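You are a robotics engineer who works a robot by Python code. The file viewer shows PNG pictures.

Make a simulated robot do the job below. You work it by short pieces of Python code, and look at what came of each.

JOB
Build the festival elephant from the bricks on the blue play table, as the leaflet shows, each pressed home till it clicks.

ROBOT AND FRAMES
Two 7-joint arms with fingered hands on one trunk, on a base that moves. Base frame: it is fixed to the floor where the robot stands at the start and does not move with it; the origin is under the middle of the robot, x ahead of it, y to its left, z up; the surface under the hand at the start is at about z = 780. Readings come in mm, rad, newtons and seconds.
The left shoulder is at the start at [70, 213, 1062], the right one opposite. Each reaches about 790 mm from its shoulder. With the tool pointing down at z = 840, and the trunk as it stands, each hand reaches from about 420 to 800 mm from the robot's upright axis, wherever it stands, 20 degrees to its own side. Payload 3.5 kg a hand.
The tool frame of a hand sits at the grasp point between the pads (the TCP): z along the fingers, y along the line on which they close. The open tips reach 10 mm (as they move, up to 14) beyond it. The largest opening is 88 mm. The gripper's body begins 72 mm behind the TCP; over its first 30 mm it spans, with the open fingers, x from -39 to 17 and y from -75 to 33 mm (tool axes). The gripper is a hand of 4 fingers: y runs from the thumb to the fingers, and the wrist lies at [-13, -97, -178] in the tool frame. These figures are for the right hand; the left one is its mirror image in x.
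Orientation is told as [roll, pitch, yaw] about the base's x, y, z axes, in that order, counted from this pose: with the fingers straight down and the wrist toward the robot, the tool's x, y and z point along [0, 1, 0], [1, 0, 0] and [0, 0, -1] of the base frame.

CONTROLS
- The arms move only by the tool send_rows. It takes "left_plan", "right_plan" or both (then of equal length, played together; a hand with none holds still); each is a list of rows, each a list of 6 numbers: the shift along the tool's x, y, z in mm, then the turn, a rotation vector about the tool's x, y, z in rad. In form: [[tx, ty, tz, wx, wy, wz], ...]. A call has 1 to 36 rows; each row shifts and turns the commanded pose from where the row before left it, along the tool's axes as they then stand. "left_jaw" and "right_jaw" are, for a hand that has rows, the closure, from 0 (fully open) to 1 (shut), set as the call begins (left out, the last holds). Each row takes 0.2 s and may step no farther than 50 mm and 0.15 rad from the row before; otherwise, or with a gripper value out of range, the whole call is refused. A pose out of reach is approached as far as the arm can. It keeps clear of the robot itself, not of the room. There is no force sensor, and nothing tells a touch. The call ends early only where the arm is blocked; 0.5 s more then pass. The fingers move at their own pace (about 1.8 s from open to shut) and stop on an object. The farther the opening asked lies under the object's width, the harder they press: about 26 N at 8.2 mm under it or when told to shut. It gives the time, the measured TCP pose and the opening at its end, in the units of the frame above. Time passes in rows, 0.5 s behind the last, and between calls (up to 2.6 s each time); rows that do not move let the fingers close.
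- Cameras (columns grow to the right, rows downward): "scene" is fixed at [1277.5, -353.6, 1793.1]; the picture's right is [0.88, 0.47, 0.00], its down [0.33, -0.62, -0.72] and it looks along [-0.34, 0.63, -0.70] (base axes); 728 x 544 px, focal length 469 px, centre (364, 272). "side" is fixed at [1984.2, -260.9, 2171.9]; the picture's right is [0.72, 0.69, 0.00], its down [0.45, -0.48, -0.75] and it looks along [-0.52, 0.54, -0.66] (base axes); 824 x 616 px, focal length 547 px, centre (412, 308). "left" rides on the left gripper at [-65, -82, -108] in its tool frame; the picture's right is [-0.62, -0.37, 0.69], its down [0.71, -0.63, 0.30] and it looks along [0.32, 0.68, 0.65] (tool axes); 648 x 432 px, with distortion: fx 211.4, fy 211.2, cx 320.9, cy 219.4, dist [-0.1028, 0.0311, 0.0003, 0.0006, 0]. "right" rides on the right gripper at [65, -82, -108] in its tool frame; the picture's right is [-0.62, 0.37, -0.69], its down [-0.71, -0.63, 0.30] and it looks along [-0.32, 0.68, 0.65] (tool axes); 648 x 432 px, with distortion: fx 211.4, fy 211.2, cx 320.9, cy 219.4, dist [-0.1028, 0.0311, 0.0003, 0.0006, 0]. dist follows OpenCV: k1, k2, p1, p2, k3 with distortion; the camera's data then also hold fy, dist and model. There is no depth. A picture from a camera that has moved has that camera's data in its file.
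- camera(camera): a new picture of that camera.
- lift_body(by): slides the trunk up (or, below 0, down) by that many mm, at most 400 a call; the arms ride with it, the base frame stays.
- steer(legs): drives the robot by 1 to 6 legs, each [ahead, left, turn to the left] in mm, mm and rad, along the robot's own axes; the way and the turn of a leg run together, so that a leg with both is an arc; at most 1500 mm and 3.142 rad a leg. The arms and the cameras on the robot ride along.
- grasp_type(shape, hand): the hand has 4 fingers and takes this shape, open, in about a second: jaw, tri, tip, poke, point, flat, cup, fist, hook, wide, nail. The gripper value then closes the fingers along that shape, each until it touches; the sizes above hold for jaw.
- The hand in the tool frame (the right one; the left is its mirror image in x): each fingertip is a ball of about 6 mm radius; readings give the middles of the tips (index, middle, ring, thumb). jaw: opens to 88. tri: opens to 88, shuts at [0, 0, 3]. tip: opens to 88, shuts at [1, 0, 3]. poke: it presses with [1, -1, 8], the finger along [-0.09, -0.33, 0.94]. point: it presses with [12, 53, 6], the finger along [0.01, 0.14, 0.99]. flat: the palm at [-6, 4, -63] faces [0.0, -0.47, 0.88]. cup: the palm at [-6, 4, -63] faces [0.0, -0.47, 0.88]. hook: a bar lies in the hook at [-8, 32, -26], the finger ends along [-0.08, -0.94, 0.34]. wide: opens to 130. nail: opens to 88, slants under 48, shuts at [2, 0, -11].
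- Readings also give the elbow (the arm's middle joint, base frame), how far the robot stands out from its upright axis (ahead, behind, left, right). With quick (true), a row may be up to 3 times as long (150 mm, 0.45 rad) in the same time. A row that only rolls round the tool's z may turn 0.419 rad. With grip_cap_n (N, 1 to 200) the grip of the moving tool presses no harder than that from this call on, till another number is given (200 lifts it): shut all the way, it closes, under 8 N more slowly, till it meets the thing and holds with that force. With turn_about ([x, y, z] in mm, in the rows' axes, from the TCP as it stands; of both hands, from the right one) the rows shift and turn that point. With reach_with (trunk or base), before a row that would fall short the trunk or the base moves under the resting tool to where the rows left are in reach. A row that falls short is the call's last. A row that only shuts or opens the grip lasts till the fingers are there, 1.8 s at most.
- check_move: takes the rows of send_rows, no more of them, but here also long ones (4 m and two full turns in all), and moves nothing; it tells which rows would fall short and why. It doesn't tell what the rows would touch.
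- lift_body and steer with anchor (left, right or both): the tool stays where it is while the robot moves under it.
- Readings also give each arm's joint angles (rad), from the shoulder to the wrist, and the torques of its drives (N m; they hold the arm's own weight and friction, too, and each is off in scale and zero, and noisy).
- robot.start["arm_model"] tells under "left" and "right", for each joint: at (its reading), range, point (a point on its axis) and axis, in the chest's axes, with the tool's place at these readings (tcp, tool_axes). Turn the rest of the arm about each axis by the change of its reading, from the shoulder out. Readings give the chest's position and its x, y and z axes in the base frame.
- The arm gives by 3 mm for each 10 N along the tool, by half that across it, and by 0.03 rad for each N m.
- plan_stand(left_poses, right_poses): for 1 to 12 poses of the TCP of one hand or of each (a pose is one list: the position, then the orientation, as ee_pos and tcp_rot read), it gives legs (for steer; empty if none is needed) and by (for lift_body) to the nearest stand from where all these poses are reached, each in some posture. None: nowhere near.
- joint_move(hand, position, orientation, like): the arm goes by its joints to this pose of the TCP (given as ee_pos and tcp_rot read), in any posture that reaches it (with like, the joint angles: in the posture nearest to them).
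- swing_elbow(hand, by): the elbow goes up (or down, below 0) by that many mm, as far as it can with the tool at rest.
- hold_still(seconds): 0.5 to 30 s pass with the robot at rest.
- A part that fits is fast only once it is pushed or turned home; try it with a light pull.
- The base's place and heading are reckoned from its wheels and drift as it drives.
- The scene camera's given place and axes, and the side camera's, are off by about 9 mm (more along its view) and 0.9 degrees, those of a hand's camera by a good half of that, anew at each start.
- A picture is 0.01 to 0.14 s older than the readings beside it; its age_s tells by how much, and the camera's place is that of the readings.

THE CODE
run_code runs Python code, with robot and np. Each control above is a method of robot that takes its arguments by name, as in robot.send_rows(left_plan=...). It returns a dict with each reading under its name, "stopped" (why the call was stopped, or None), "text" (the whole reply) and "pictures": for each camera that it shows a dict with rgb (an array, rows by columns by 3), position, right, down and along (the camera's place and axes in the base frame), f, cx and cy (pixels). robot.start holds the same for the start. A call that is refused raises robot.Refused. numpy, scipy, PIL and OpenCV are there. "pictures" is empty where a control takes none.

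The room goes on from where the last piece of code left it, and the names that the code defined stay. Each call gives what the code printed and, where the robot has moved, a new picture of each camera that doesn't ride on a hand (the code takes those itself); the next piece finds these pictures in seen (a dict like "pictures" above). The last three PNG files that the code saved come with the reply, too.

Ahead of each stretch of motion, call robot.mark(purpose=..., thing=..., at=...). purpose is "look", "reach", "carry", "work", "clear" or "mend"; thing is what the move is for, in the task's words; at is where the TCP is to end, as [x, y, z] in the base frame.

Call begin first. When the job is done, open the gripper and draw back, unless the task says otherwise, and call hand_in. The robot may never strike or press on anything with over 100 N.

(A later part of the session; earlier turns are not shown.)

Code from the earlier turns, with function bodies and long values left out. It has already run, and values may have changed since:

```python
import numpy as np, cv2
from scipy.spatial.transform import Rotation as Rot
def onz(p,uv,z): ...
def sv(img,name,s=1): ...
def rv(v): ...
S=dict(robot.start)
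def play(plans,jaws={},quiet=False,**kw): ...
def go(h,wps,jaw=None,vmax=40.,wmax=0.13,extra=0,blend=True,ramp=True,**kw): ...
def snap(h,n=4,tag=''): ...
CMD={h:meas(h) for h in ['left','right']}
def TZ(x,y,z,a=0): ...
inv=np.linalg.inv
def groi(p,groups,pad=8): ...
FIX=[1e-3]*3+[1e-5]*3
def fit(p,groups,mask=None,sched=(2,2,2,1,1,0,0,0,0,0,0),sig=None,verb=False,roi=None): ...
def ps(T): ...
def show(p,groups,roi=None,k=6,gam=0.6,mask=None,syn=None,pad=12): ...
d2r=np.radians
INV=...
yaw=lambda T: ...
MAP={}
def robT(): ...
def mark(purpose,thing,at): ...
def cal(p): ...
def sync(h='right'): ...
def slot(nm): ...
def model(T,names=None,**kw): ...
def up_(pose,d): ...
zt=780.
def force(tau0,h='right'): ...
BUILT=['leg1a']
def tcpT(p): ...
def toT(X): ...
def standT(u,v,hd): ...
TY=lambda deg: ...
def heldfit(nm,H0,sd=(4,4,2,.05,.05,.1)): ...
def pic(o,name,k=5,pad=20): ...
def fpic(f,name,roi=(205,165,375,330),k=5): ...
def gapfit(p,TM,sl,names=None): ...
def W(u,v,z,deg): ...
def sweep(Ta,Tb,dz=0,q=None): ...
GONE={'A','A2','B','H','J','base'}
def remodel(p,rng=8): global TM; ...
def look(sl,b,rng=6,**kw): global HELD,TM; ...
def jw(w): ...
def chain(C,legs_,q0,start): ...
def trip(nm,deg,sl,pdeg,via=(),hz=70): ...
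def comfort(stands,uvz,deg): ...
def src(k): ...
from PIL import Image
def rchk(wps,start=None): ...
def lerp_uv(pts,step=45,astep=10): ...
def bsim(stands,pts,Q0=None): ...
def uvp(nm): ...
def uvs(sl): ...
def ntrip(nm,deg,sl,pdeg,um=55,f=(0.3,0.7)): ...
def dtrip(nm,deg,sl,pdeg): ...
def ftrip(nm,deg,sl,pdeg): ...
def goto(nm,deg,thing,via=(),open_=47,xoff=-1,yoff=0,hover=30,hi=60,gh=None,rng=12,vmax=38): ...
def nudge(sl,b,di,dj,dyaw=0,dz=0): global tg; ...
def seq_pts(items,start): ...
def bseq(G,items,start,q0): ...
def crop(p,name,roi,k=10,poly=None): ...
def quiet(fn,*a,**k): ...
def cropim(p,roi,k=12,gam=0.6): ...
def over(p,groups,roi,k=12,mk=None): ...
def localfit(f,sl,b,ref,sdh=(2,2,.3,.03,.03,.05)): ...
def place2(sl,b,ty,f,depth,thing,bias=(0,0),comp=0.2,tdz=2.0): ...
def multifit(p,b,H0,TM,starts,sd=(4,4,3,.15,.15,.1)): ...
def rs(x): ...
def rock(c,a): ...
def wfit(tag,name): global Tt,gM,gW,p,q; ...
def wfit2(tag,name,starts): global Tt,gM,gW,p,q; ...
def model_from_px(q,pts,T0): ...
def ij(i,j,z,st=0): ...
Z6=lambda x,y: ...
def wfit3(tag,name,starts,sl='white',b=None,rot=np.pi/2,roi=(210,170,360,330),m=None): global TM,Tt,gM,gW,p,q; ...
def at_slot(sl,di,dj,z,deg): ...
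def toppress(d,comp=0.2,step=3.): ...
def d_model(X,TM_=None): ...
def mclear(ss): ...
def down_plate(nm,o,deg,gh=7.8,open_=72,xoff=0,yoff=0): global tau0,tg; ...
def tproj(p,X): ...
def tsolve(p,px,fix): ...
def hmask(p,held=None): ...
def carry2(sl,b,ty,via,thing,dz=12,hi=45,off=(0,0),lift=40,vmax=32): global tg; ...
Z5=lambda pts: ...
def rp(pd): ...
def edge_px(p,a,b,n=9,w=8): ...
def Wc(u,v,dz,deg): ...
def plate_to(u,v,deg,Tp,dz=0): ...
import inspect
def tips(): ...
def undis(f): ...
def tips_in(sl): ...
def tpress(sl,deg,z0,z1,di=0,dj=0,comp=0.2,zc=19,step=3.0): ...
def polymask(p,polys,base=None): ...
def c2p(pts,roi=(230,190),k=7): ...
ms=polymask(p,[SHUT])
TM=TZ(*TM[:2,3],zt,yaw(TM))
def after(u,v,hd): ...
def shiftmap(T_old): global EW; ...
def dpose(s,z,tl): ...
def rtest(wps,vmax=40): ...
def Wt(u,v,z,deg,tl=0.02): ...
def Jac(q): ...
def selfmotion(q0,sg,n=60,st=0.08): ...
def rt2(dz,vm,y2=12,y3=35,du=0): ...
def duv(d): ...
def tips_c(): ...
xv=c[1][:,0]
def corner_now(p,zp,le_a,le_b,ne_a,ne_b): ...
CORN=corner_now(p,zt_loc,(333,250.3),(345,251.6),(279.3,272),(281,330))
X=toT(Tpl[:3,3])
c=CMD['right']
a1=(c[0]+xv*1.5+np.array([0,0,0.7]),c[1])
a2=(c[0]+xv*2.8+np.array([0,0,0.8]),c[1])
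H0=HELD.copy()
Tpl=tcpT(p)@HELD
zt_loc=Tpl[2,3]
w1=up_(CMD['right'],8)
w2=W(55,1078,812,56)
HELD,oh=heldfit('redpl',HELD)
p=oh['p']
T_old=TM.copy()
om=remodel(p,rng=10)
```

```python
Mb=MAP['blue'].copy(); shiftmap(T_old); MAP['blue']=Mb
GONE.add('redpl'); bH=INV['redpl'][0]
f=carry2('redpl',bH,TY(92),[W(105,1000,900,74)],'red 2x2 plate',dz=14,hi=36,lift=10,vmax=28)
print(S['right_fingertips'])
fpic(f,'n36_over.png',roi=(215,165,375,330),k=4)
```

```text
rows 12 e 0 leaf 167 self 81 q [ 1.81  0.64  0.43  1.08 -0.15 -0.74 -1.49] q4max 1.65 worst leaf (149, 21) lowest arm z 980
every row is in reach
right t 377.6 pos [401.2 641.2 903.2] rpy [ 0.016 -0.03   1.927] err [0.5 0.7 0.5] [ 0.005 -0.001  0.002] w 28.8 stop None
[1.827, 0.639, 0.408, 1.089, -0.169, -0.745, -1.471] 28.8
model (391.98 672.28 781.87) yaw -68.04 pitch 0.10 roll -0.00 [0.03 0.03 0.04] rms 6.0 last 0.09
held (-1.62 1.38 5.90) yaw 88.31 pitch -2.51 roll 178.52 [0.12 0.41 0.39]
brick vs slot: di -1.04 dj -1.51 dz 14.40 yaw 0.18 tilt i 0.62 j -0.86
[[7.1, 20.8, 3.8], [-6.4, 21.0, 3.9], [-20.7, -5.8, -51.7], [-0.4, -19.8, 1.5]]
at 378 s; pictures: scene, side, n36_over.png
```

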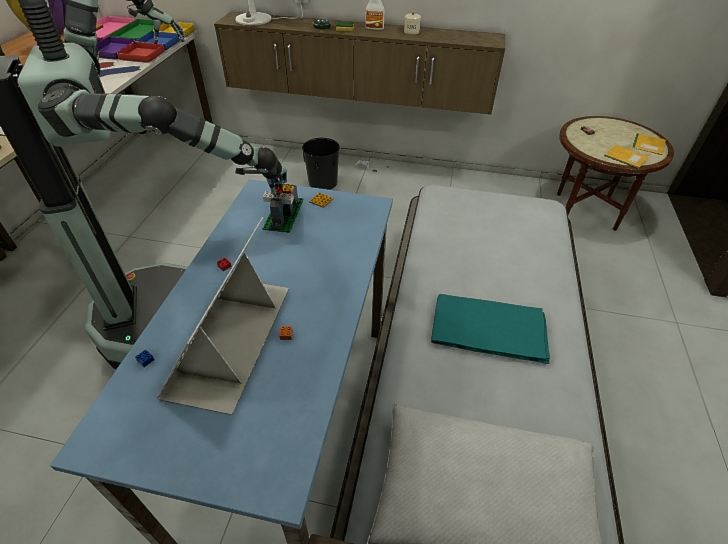

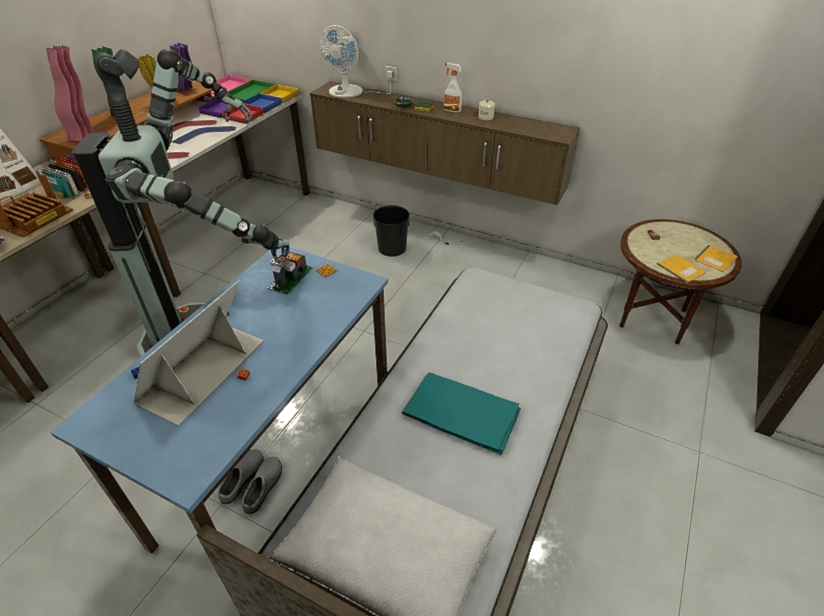

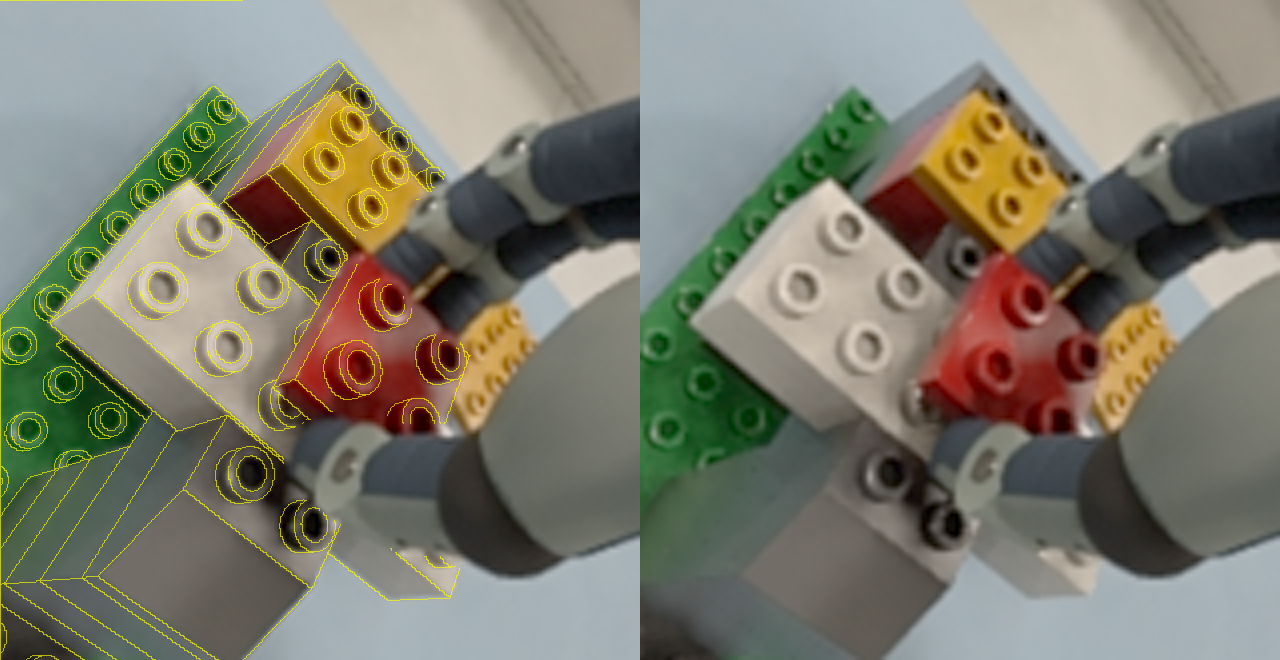

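```python
CAMT=np.array([65,-82,-108.])
def fixy(H,y):
    H=H.copy(); d=H[:3,3]-CAMT; H[:3,3]=H[:3,3]+d*(y-H[1,3])/d[1]; return H
def rel_to_slot(sl,p,H):
    D=inv(TM@slot(sl))@tcpT(p)@H
    k=np.round(yaw(D)/(np.pi/2)); Rk=TZ(0,0,0,k*np.pi/2)
    D0=D@inv(Rk)
    print('vs slot',D0[:3,3].round(2),'rot',np.degrees(Rot.from_matrix(D0[:3,:3]).as_rotvec()).round(2))
    return D0,Rk
def aim(sl,p,H,dij,dz,tilt=(0,0)):
    D0,Rk=rel_to_slot(sl,p,H)
    Dt=np.eye(4); Dt[:3,:3]=rv(np.radians([tilt[0],tilt[1],0])); Dt[:3,3]=[dij[0],dij[1],dz]
    Tn=TM@slot(sl)@Dt@Rk@inv(H); Tm=tcpT(p)
    c=CMD['right']
    return (c[0]+Tn[:3,3]-Tm[:3,3], Tn[:3,:3]@Tm[:3,:3].T@c[1])
HELD=fixy(HELD,2.05); print(ps(HELD))
a=aim('redpl',f['p'],HELD,(0,0),9.0,(0,-5.5))
go('right',[a],vmax=4,wmax=0.05)
f=look('redpl',bH,rng=2,sdh=(0.4,0.4,0.4,0.02,0.02,0.03))
rel_to_slot('redpl',f['p'],HELD)
fpic(f,'n37.png',roi=(245,205,345,305),k=7)
```

```text
(-2.16 2.05 6.83) yaw 88.31 pitch -2.51 roll 178.52
vs slot [-1.73 -0.97 13.48] rot [ 0.62 -0.87  0.18]
right t 378.7 pos [402.7 641.  899.9] rpy [0.029 0.054 1.929] err [0.6 1.2 1.5] [0.    0.003 0.007] w 28.8 stop None
model (392.34 672.71 782.79) yaw -68.00 pitch 0.03 roll -0.10 [0.03 0.03 0.04] rms 6.0 last 0.01
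held (-1.83 1.98 6.52) yaw 87.96 pitch -1.56 roll 179.10 [0.09 0.22 0.24]
brick vs slot: di 0.03 dj -0.79 dz 9.37 yaw 0.60 tilt i -0.72 j -4.63
vs slot [ 0.03 -0.79  9.37] rot [-0.75 -4.63  0.57]
at 379 s; pictures: scene, side, n37.png
```

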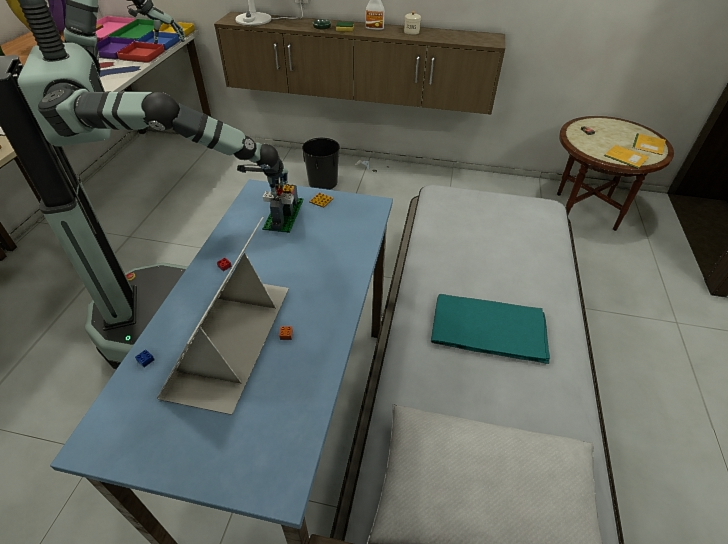

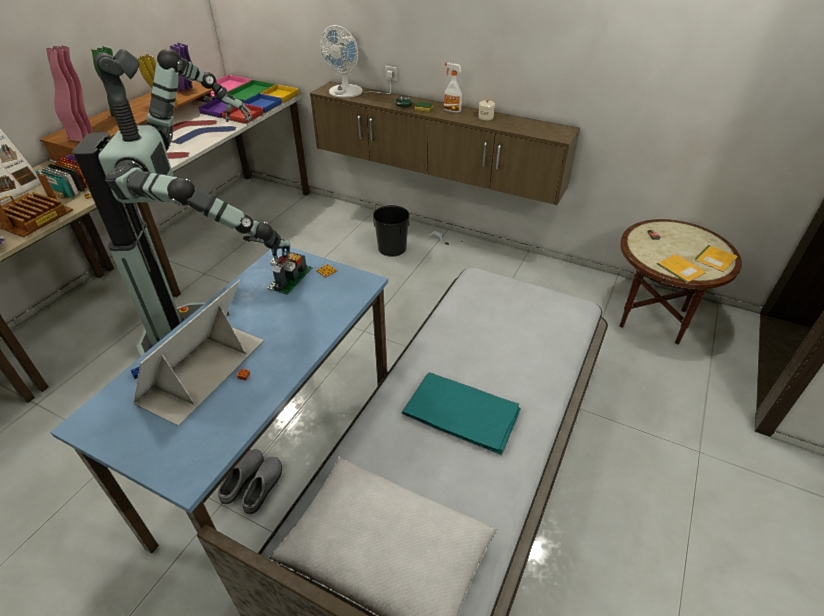

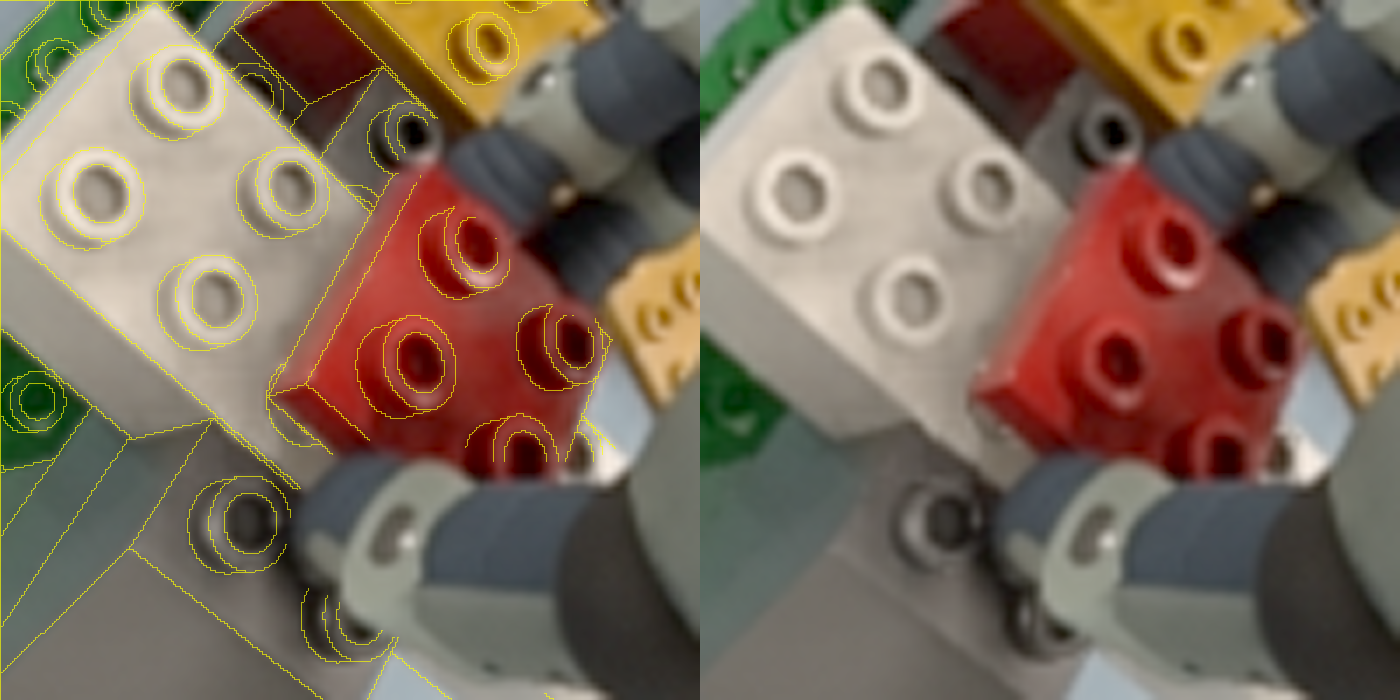

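```python
HELD=fixy(HELD,2.0)
tau0=np.array(S['right_joint torques'])
a=aim('redpl',f['p'],HELD,(0,0),4.9,(0,-5.5))
mark('carry','red 2x2 plate',a[0])
go('right',[a],vmax=2.5,wmax=0.05)
print('force',(a[1].T@force(tau0)).round(1),S['right_fingertips'])
f=look('redpl',bH,rng=2,sdh=(0.4,0.4,0.4,0.04,0.04,0.03))
rel_to_slot('redpl',f['p'],HELD)
fpic(f,'n38.png',roi=(245,205,345,305),k=7)
```

```text
vs slot [ 0.02 -0.78  9.34] rot [-0.75 -4.63  0.57]
right t 379.5 pos [402.9 640.7 895.5] rpy [0.01  0.066 1.916] err [0.2 0.5 1.6] [ 0.005 -0.001  0.005] w 27.6 stop None
force [ 0.9 -1.6 -3.9] [[6.7, 20.7, 3.6], [-6.7, 20.4, 2.6], [-20.7, -5.8, -51.7], [1.0, -21.0, 3.0]]
model (391.87 672.01 781.85) yaw -68.05 pitch -0.00 roll -0.06 [0.03 0.03 0.04] rms 5.5 last 0.01
held (-1.67 1.60 6.81) yaw 87.78 pitch 0.31 roll -178.71 [0.09 0.22 0.24]
brick vs slot: di 0.48 dj 0.07 dz 5.63 yaw 0.05 tilt i -1.95 j -3.44
vs slot [0.48 0.07 5.63] rot [-1.95 -3.44 -0.01]
at 379 s; pictures: scene, side, n38.png
```

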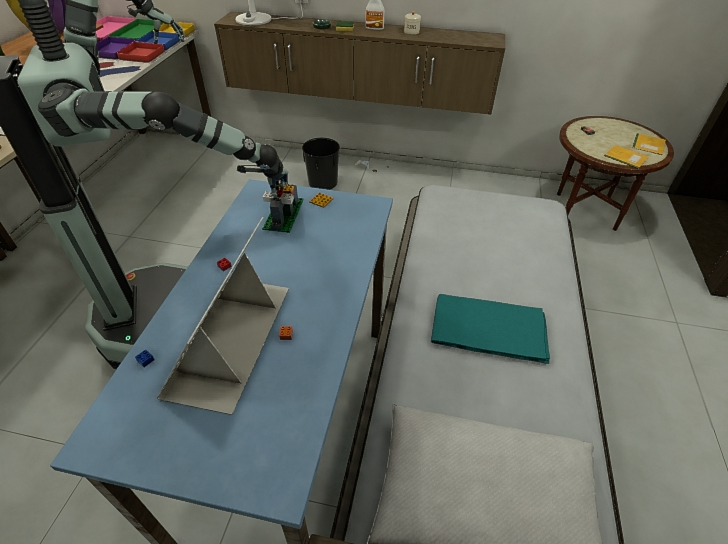

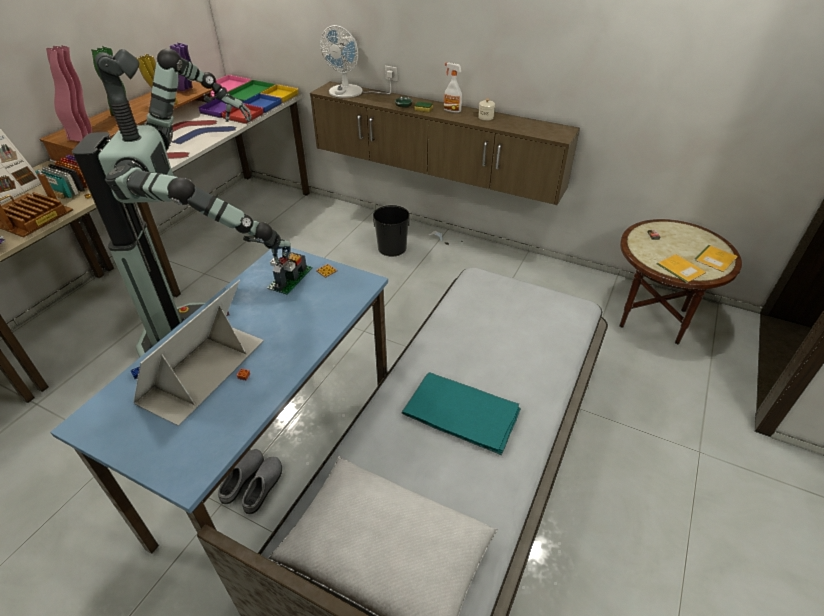

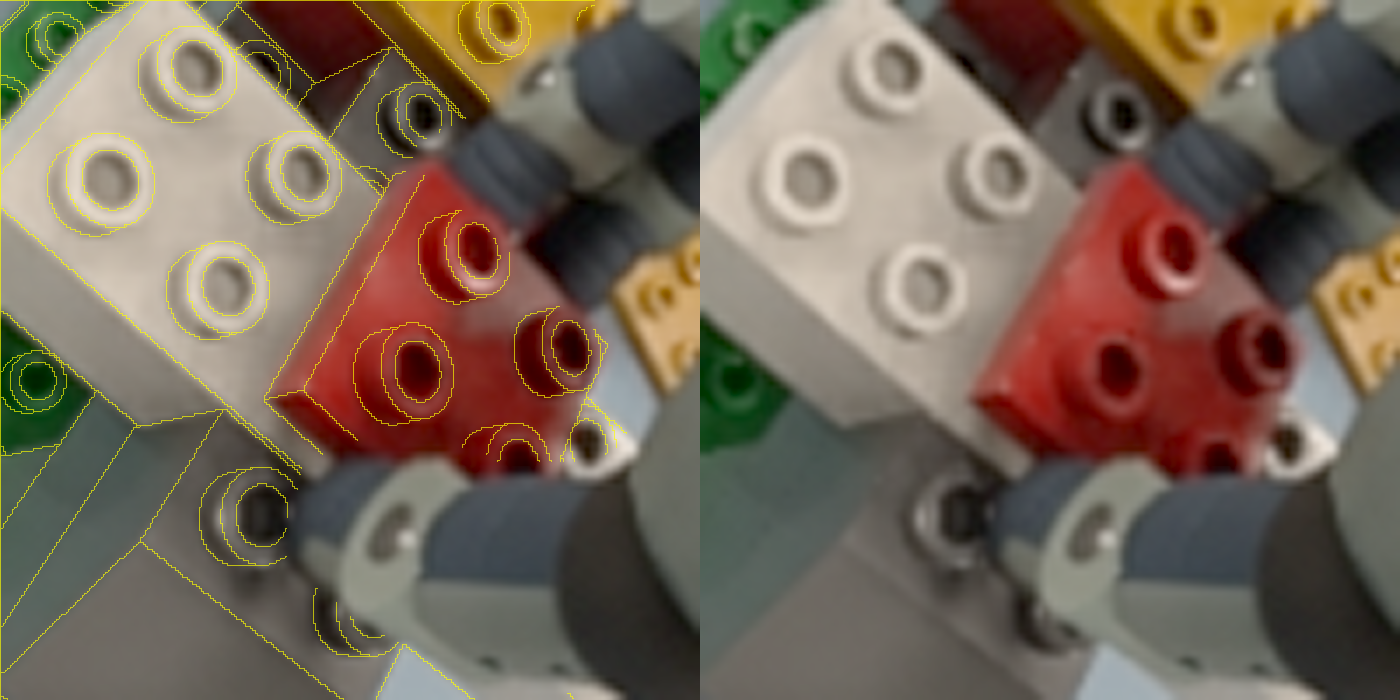

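```python
c=CMD['right']
mark('clear','red 2x2 plate',c[0]+[0,0,20])
play({'right':[c,c,up_(c,1.5),up_(c,3)]},{'right':jw(39)})
print(S['right_fingertips'])
D=wfit3('r','n39_fit.png',[(0,3.3),(0,4.2),(4,4),(-4,4)],sl='redpl',b=bH,rot=0,roi=(245,205,345,305))
```

```text
right t 381.5 pos [402.5 640.2 897.4] rpy [0.009 0.067 1.916] err [-0.2  0.   0.5] [ 0.004 -0.002  0.005] w 38.9 stop None
[[7.4, 25.3, 3.1], [-6.9, 26.0, 4.0], [-20.7, -5.2, -47.1], [0.7, -27.5, 3.4]]
rms 7.8 last 0.06 (392.03 672.02 782.02) yaw -68.10 pitch -0.04 roll -0.02
redpl in slot [-0.09  0.39  3.57] [-0.54 -3.06  0.01]
tips in slot [[-23.4, -8.7, 9.5], [-23.5, 5.6, 8.5], [4.8, 18.8, 61.4], [29.5, -3.9, 12.7]]
at 382 s; pictures: scene, side, n39_fit.png
```

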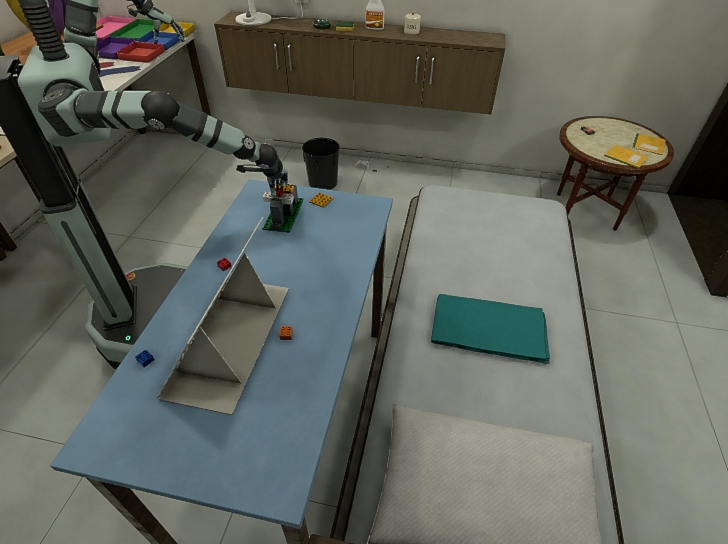

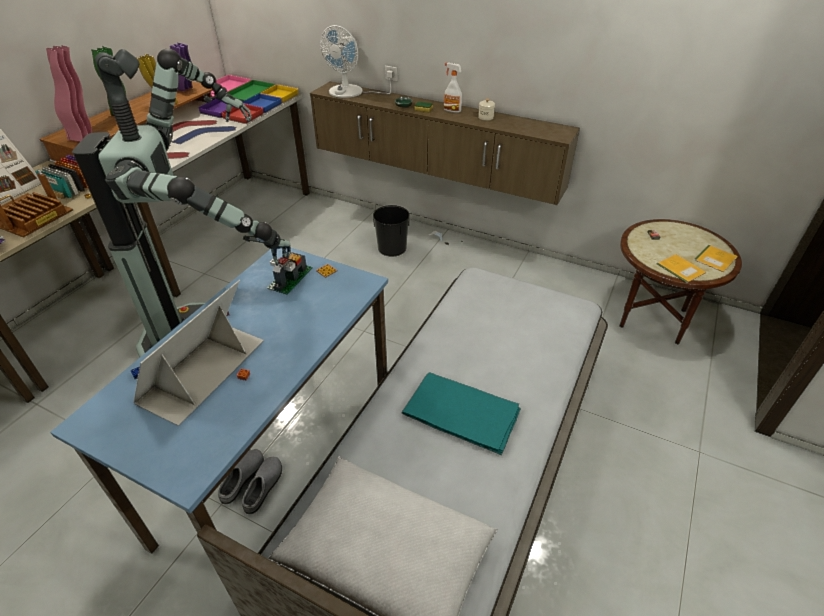

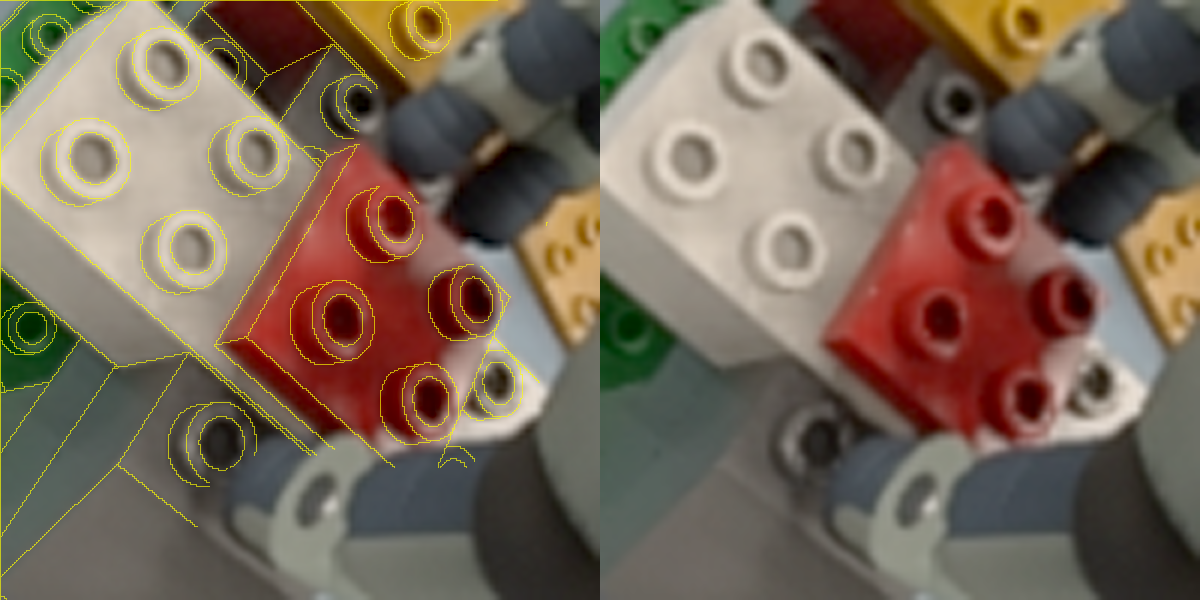

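```python
sync()
t1=at_slot('redpl',-1.8,-0.8,28,92)
mark('work','red 2x2 plate: press home',t1[0]-[0,0,12])
c=CMD['right']
go('right',[up_(c,10),t1],vmax=9,wmax=0.05)
t2=at_slot('redpl',-1.8,-0.8,25,92)
play({'right':[t1,t1,t1,t1,t1,t2]},{'right':1.0})
D=wfit3('r','n40_fit.png',[(0,3.3),(0,4.2)],sl='redpl',b=bH,rot=0,roi=(235,205,335,305),m=ms)
print(S['right_fingertips'])
```

```text
right t 382.8 pos [402.8 643.7 910.7] rpy [1.000e-03 0.000e+00 1.953e+00] err [ 0.4 -0.5 -0.4] [-0.     0.001  0.   ] w 38.9 stop None
right t 385.7 pos [403.7 646.3 908. ] rpy [0.003 0.    1.953] err [ 1.3  2.1 -0.1] [-0.001  0.003  0.   ] w 0.0 stop None
rms 5.9 last 0.01 (392.48 673.39 781.96) yaw -68.01 pitch -0.13 roll -0.15
redpl in slot [-0.25  0.13  3.89] [-1.37 -1.48  0.31]
tips in slot [[-3.8, -8.2, 21.9], [-3.9, 7.5, 21.6], [3.4, 20.3, 79.0], [1.7, -0.1, 23.2]]
[[8.1, 1.8, 3.0], [-7.6, 1.9, 3.3], [-20.4, -5.2, -54.2], [0.0, -3.7, 1.7]]
at 386 s; pictures: scene, side, n40_fit.png
```

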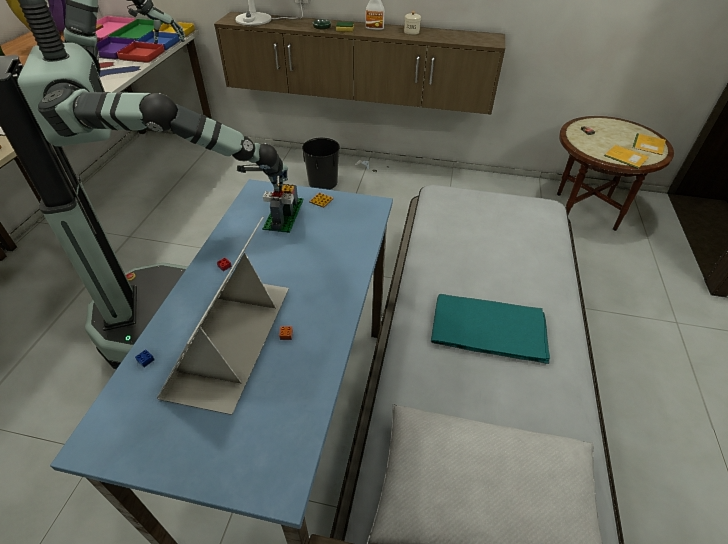

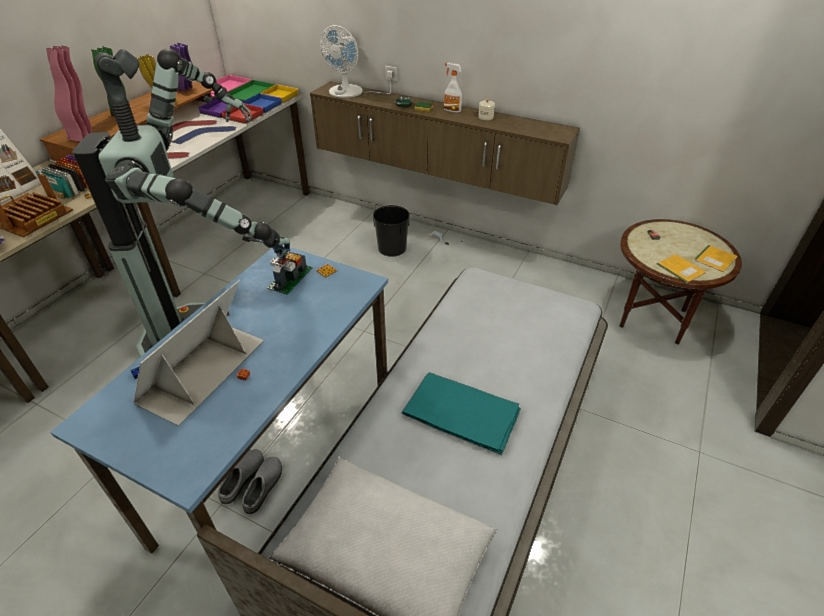

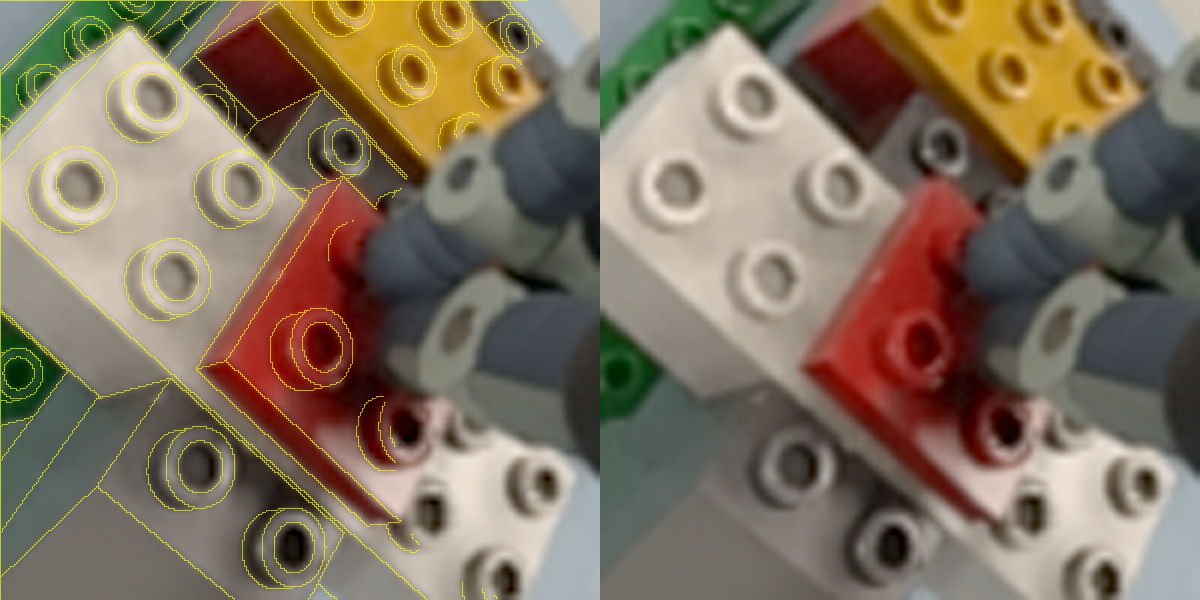

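```python
tau0=np.array(S['right_joint torques'])
c=CMD['right']; iv=TM[:3,0]
P=[]
for dz in (0.5,3,6,9,12,15,17.5):
    P.append((c[0]+iv*3.8-[0,0,dz]-c[1][:,1]*0.15*max(0,dz-3),c[1]))
play({'right':P})
print('force',(c[1].T@force(tau0)).round(1))
D=wfit3('r','n41_fit.png',[(0,0),(0,2),(4,1.5),(-4,1.5)],sl='redpl',b=bH,rot=0,roi=(235,205,335,305),m=ms)
```

```text
right t 387.4 pos [406.2 640.  901.7] rpy [-0.006 -0.007  1.955] err [ 1.6  1.4 11. ] [ 0.009 -0.003  0.002] w 0.0 stop None
force [  4.5  -5.8 -26. ]
rms 6.2 last 0.28 (392.70 671.93 781.80) yaw -67.95 pitch 0.02 roll -0.23
redpl in slot [ 0.17 -0.17 -0.11] [-2.17  0.41  0.51]
tips in slot [[1.2, -8.0, 15.7], [1.1, 7.7, 15.6], [7.2, 20.8, 73.5], [5.8, -0.5, 17.0]]
at 387 s; pictures: scene, side, n41_fit.png
```

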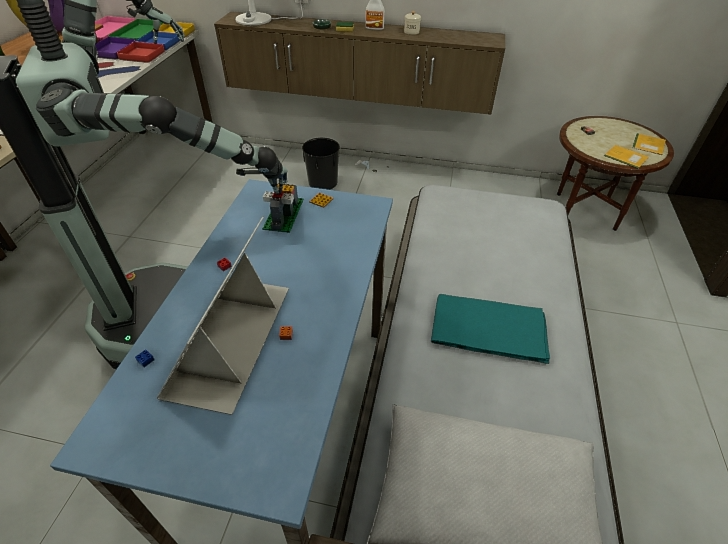

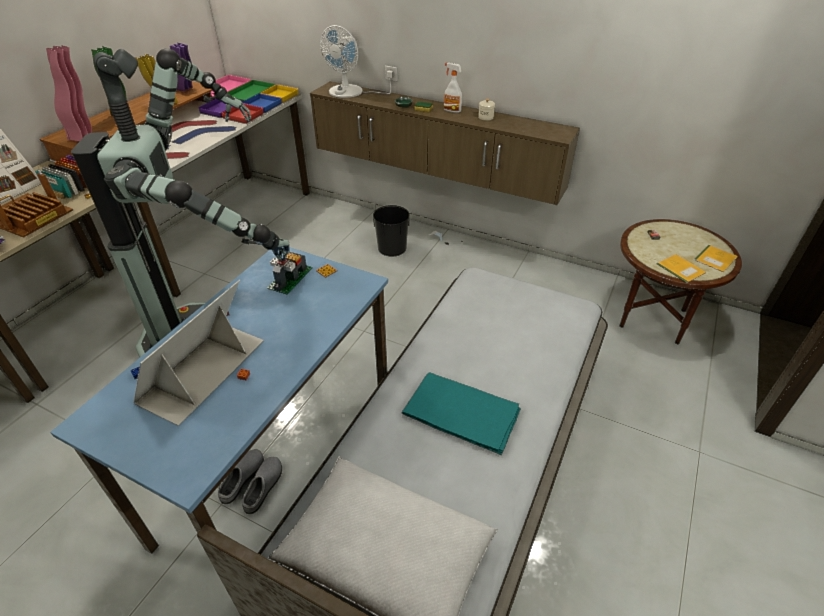

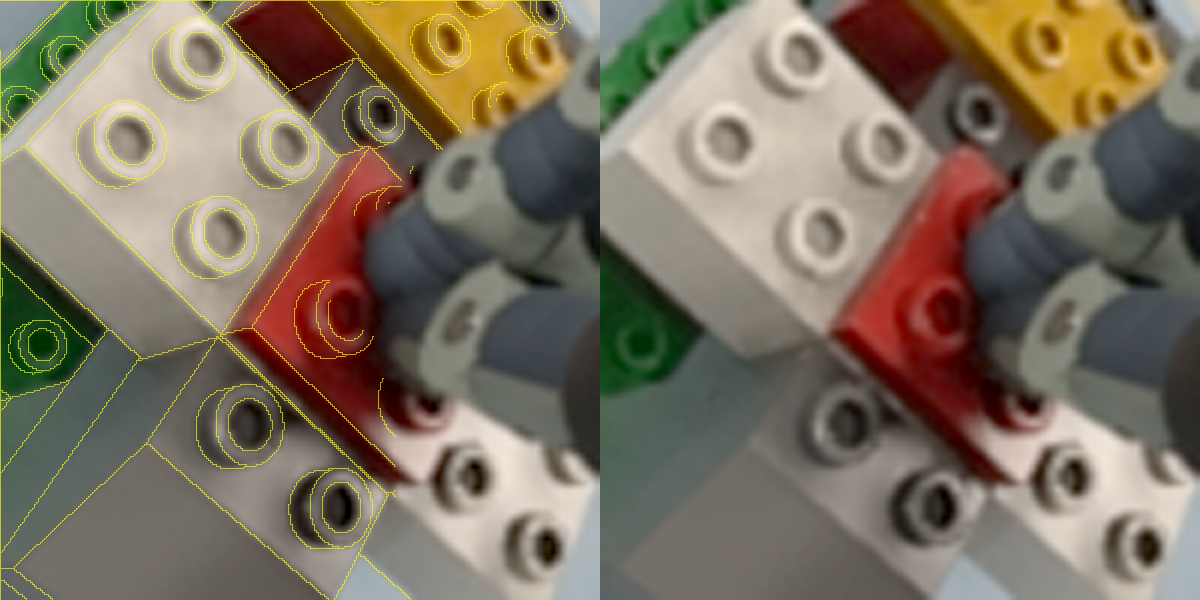

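```python
def hfit(sl,b,p,m,starts=((0,0,0),(0,0,1.5),(0,0,3),(3,0,1.5),(-3,0,1.5),(0,3,1.5),(0,-3,1.5)),rot=0,name=None,roi=(235,205,335,305),k=7):
    q=cal(p); res=[]
    for a,b2,z in starts:
        Dm=np.eye(4); Dm[:3,:3]=rv(np.radians([a,b2,0])); Dm[2,3]=z
        g=dict(b=[b],T=TM@slot(sl)@Dm@TZ(0,0,0,rot),sd=[0.15,0.15,3,0.1,0.1,0.005])
        g1=model(TM,[n for n in BUILT if n!=sl],sd=FIX)
        for sc in ((0,0,0,0,0,0),(0,0,0,0)):
            i=fit(q,[g1,g],m,sched=sc,roi=groi(q,[g],8))
        D=inv(TM@slot(sl))@g['T']@TZ(0,0,0,-rot)
        res.append((i['rms'],g,D)); print((a,b2,z),'->',D[:3,3].round(2),np.degrees(Rot.from_matrix(D[:3,:3]).as_rotvec()).round(2),'rms %.2f last %.2f'%(i['rms'],i['last']))
    best=min(res,key=lambda x:x[0])
    if name:
        r2=show(q,[g1,best[1]],roi=roi,k=k,mask=m); r2=r2[0] if isinstance(r2,(tuple,list)) else r2
        Image.fromarray(np.hstack([r2,cropim(p,roi,k)]).astype(np.uint8)).save(name)
    return best[2]
p=snap('right',8)
SH2=c2p([(355,250),(385,215),(415,195),(430,140),(560,50),(700,50),(700,500),(590,470),(520,425),(430,410),(385,380),(375,300)],roi=(235,205),k=6)
m2=polymask(p,[SH2],base=np.zeros((432,648),np.uint8))
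m2=m2|(hmask(p)&(np.arange(648)[None]>325))
D=hfit('redpl',bH,p,m2,name='n42.png',roi=(260,220,320,295),k=10)
```

```text
(0, 0, 0) -> [-0.04  0.12 -0.03] [-0.33 -0.03  0.3 ] rms 9.47 last 0.01
(0, 0, 1.5) -> [-0.04  0.11 -0.03] [-0.33 -0.07  0.3 ] rms 9.47 last 0.01
(0, 0, 3) -> [-0.03  0.14 -0.01] [-0.39 -0.    0.28] rms 9.55 last 0.01
(3, 0, 1.5) -> [-0.04  0.13 -0.03] [-0.32 -0.05  0.3 ] rms 9.47 last 0.01
(-3, 0, 1.5) -> [-0.05  0.12 -0.03] [-0.34 -0.09  0.3 ] rms 9.47 last 0.01
(0, 3, 1.5) -> [-0.04  0.13 -0.04] [-0.32 -0.05  0.29] rms 9.47 last 0.01
(0, -3, 1.5) -> [-0.05  0.11 -0.03] [-0.35 -0.09  0.3 ] rms 9.47 last 0.01
at 387 s; pictures: n42.png
```

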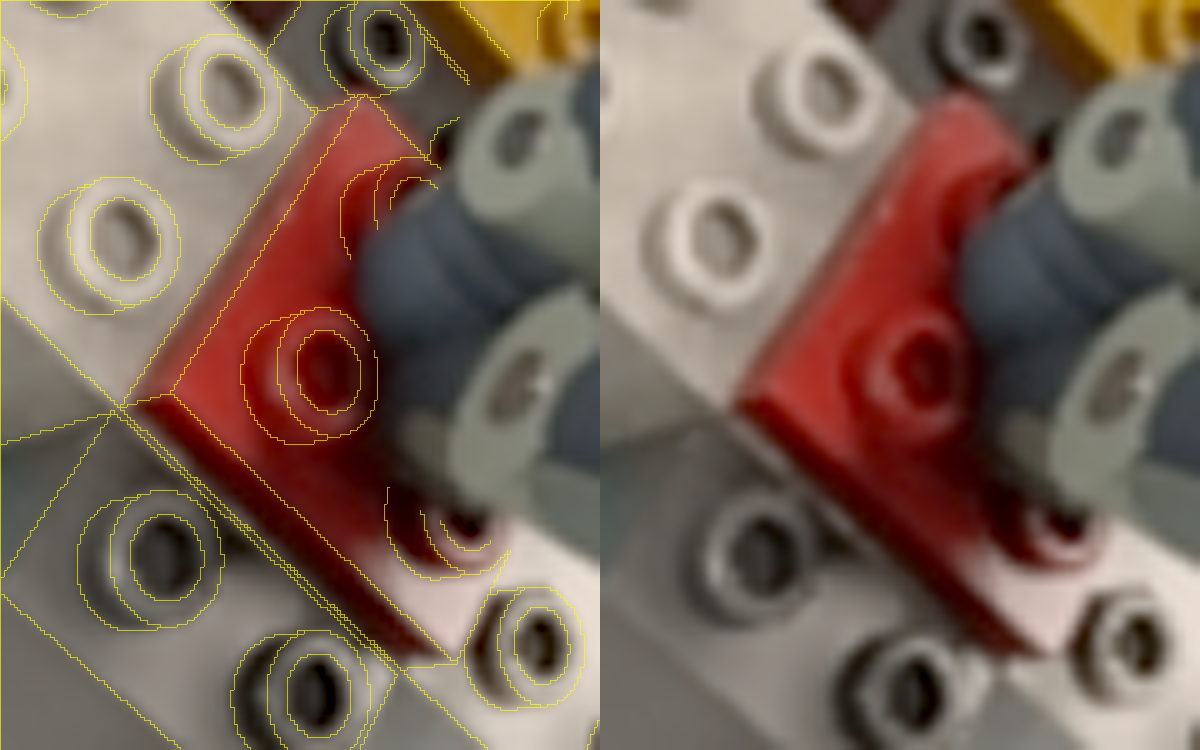

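```python
BUILT.append('redpl'); TM=TZ(*TM[:2,3],zt,yaw(TM))
print(uvp('orange'),np.degrees(yaw(MAP['orange'])-TY(0)),uvs('orange'),toT(TM[:3,3]))
undis(dtrip); undis(ftrip); undis(mclear); undis(d_model)
a=uvp('orange'); b_,z_=uvs('orange')
G=np.array([(u,v,d2r(h),1273) for u in (-180,-200,-230) for v in range(500,701,25) for h in range(50,86,6)],float)
G=G[np.hypot(G[:,0]-45,G[:,1]-1065)>330]
pts=[(330,930,1000,100),(400,785,960,102),(435,640,880,102),(*a,850,102),(*a,796,102),(*a,850,102),(435,640,880,102),(400,785,930,100),(*b_,z_+40,92),(*b_,z_,92),(135,968,z_,106)]
sc,inf,Q=bsim(G,pts,np.array(S['right_joint angles']))
for i in np.argsort(-sc)[:10]: print('  ',G[i,:2],round(np.degrees(G[i,2])),sc[i].round(2),inf[i].round(2),Q[i].round(2))
```

```text
[375.45919501 423.91375354] 13.394821944630941 (array([204.34852393, 967.7361306 ]), np.float64(883.46)) [205.91084947 936.17477545 780.        ]
dtrip : uvp nm call1 ->a; uvs sl call1 unpack_sequence ->b, z; build_list a list_extend 796 list_append deg list_append call6 build_list a list_extend 860 list_append deg list_append call6 build_list b list_extend z 40 + list_append pdeg list_append call6 build_list b list_extend z list_append pdeg list_append call6 build_list return_value

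ftrip : uvp nm call1 ->a; uvs sl call1 unpack_sequence ->b, z; build_list a list_extend 796 list_append deg list_append call6 build_list a list_extend 855 list_append deg list_append call6 435 max a 1 [] 70 + 640 call2 875 deg, pdeg deg - 0.15 * + build_tuple 400 785 z 20 + deg, pdeg deg - 0.45 * + build_tuple build_list b list_extend z 40 + list_append pdeg list_append call6 build_list b list_extend z list_append pdeg list_append call6 build_list return_value

mclear : ss get_iter o_ swap build_list swap get_iter for_iter to L2 ->o_; int d_model o_ 'X' [] call1 o_ 'r' [] - .min|self call0 call1 list_append jump_backward to L1 end_for swap ->o_; return_value swap swap ->o_; reraise

d_model : ap inv TM_ pop_jump_if_not_none to L1 TM jump_forward to L2 TM_ call1 X call2 ->Y; np .full|self len Y call1 1000000000.0 call2 ->d; BUILT get_iter for_iter to L4 ->n; PLAN n [] unpack_sequence ->i0, i1; ->j0, j1; ->z, h; ->k; np .array|self i0 6 - 15.8 * j0 3 - 15.8 * 6.3 z 18.96 * + build_list call1 ->lo; np .array|self i1 6 - 15.8 * j1 3 - 15.8 * 6.3 z, h + 18.96 * + 4.15 + build_list call1 ->hi; np .minimum|self d np .linalg .norm|self np .maximum|self np .maximum|self lo, Y - Y, hi - call2 0 call2 1 ('axis',) call2 call2 ->d; jump_backward to L3 end_for d return_value

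   [-180.  500.] 56 0.48 [ 0.   36.51 58.72  0.48] [ 1.66  0.07  0.59  1.26  0.06 -0.03 -1.02]
   [-180.  525.] 50 0.48 [ 0.18 33.76 58.05  0.48] [ 1.57  0.09  0.82  1.26  0.23 -0.01 -1.23]
   [-180.  525.] 56 0.47 [ 0.   33.73 65.3   0.54] [ 1.69  0.14  0.59  1.4   0.06  0.05 -1.05]
   [-180.  500.] 62 0.44 [ 0.   36.75 78.96  0.44] [ 1.66  0.27  0.67  1.4   0.13  0.06 -1.11]
   [-200.  500.] 56 0.44 [ 0.   31.78 63.58  0.45] [ 1.64  0.12  0.63  1.22  0.08 -0.07 -1.09]
   [-180.  550.] 50 0.41 [1.000e-02 3.052e+01 6.184e+01 5.200e-01] [ 1.64  0.11  0.72  1.4   0.15  0.05 -1.16]
   [-180.  500.] 50 0.41 [ 0.   36.95 49.34  0.41] [ 1.54  0.01  0.82  1.1   0.24 -0.1  -1.22]
   [-180.  575.] 50 0.41 [ 0.   31.83 64.4   0.41] [ 1.7   0.13  0.63  1.52  0.07  0.11 -1.12]
   [-180.  550.] 56 0.41 [ 0.   30.35 72.62  0.52] [ 1.71  0.21  0.6   1.52  0.07  0.12 -1.1 ]
   [-180.  525.] 62 0.4 [ 0.   33.37 85.64  0.4 ] [ 1.68  0.34  0.67  1.52  0.13  0.13 -1.14]
at 387 s; pictures: none, as the robot has not moved
```

```python
c=CMD['right']
w0=(c[0]+c[1][:,1]*2+[0,0,16],c[1]); w1=(c[0]+c[1][:,1]*2+[0,0,42],c[1])
mark('clear','red 2x2 plate',w1[0]+[0,0,60])
go('right',[w0,w1],vmax=20)
p=snap('right',8)
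D=gapfit(p,TM,'redpl')
sv(cropim(p,(200,190,360,340),k=6),'n43.png')
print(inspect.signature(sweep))
sweep(robT(),standT(-182,540,d2r(58)),dz=60)
```

```text
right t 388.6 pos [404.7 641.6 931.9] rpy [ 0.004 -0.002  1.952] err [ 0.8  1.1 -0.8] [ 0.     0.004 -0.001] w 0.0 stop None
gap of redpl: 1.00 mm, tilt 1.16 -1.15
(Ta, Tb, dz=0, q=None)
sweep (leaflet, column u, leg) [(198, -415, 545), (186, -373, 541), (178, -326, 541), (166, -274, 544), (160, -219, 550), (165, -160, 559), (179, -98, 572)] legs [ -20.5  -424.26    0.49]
at 389 s; pictures: scene, side, n43.png
```

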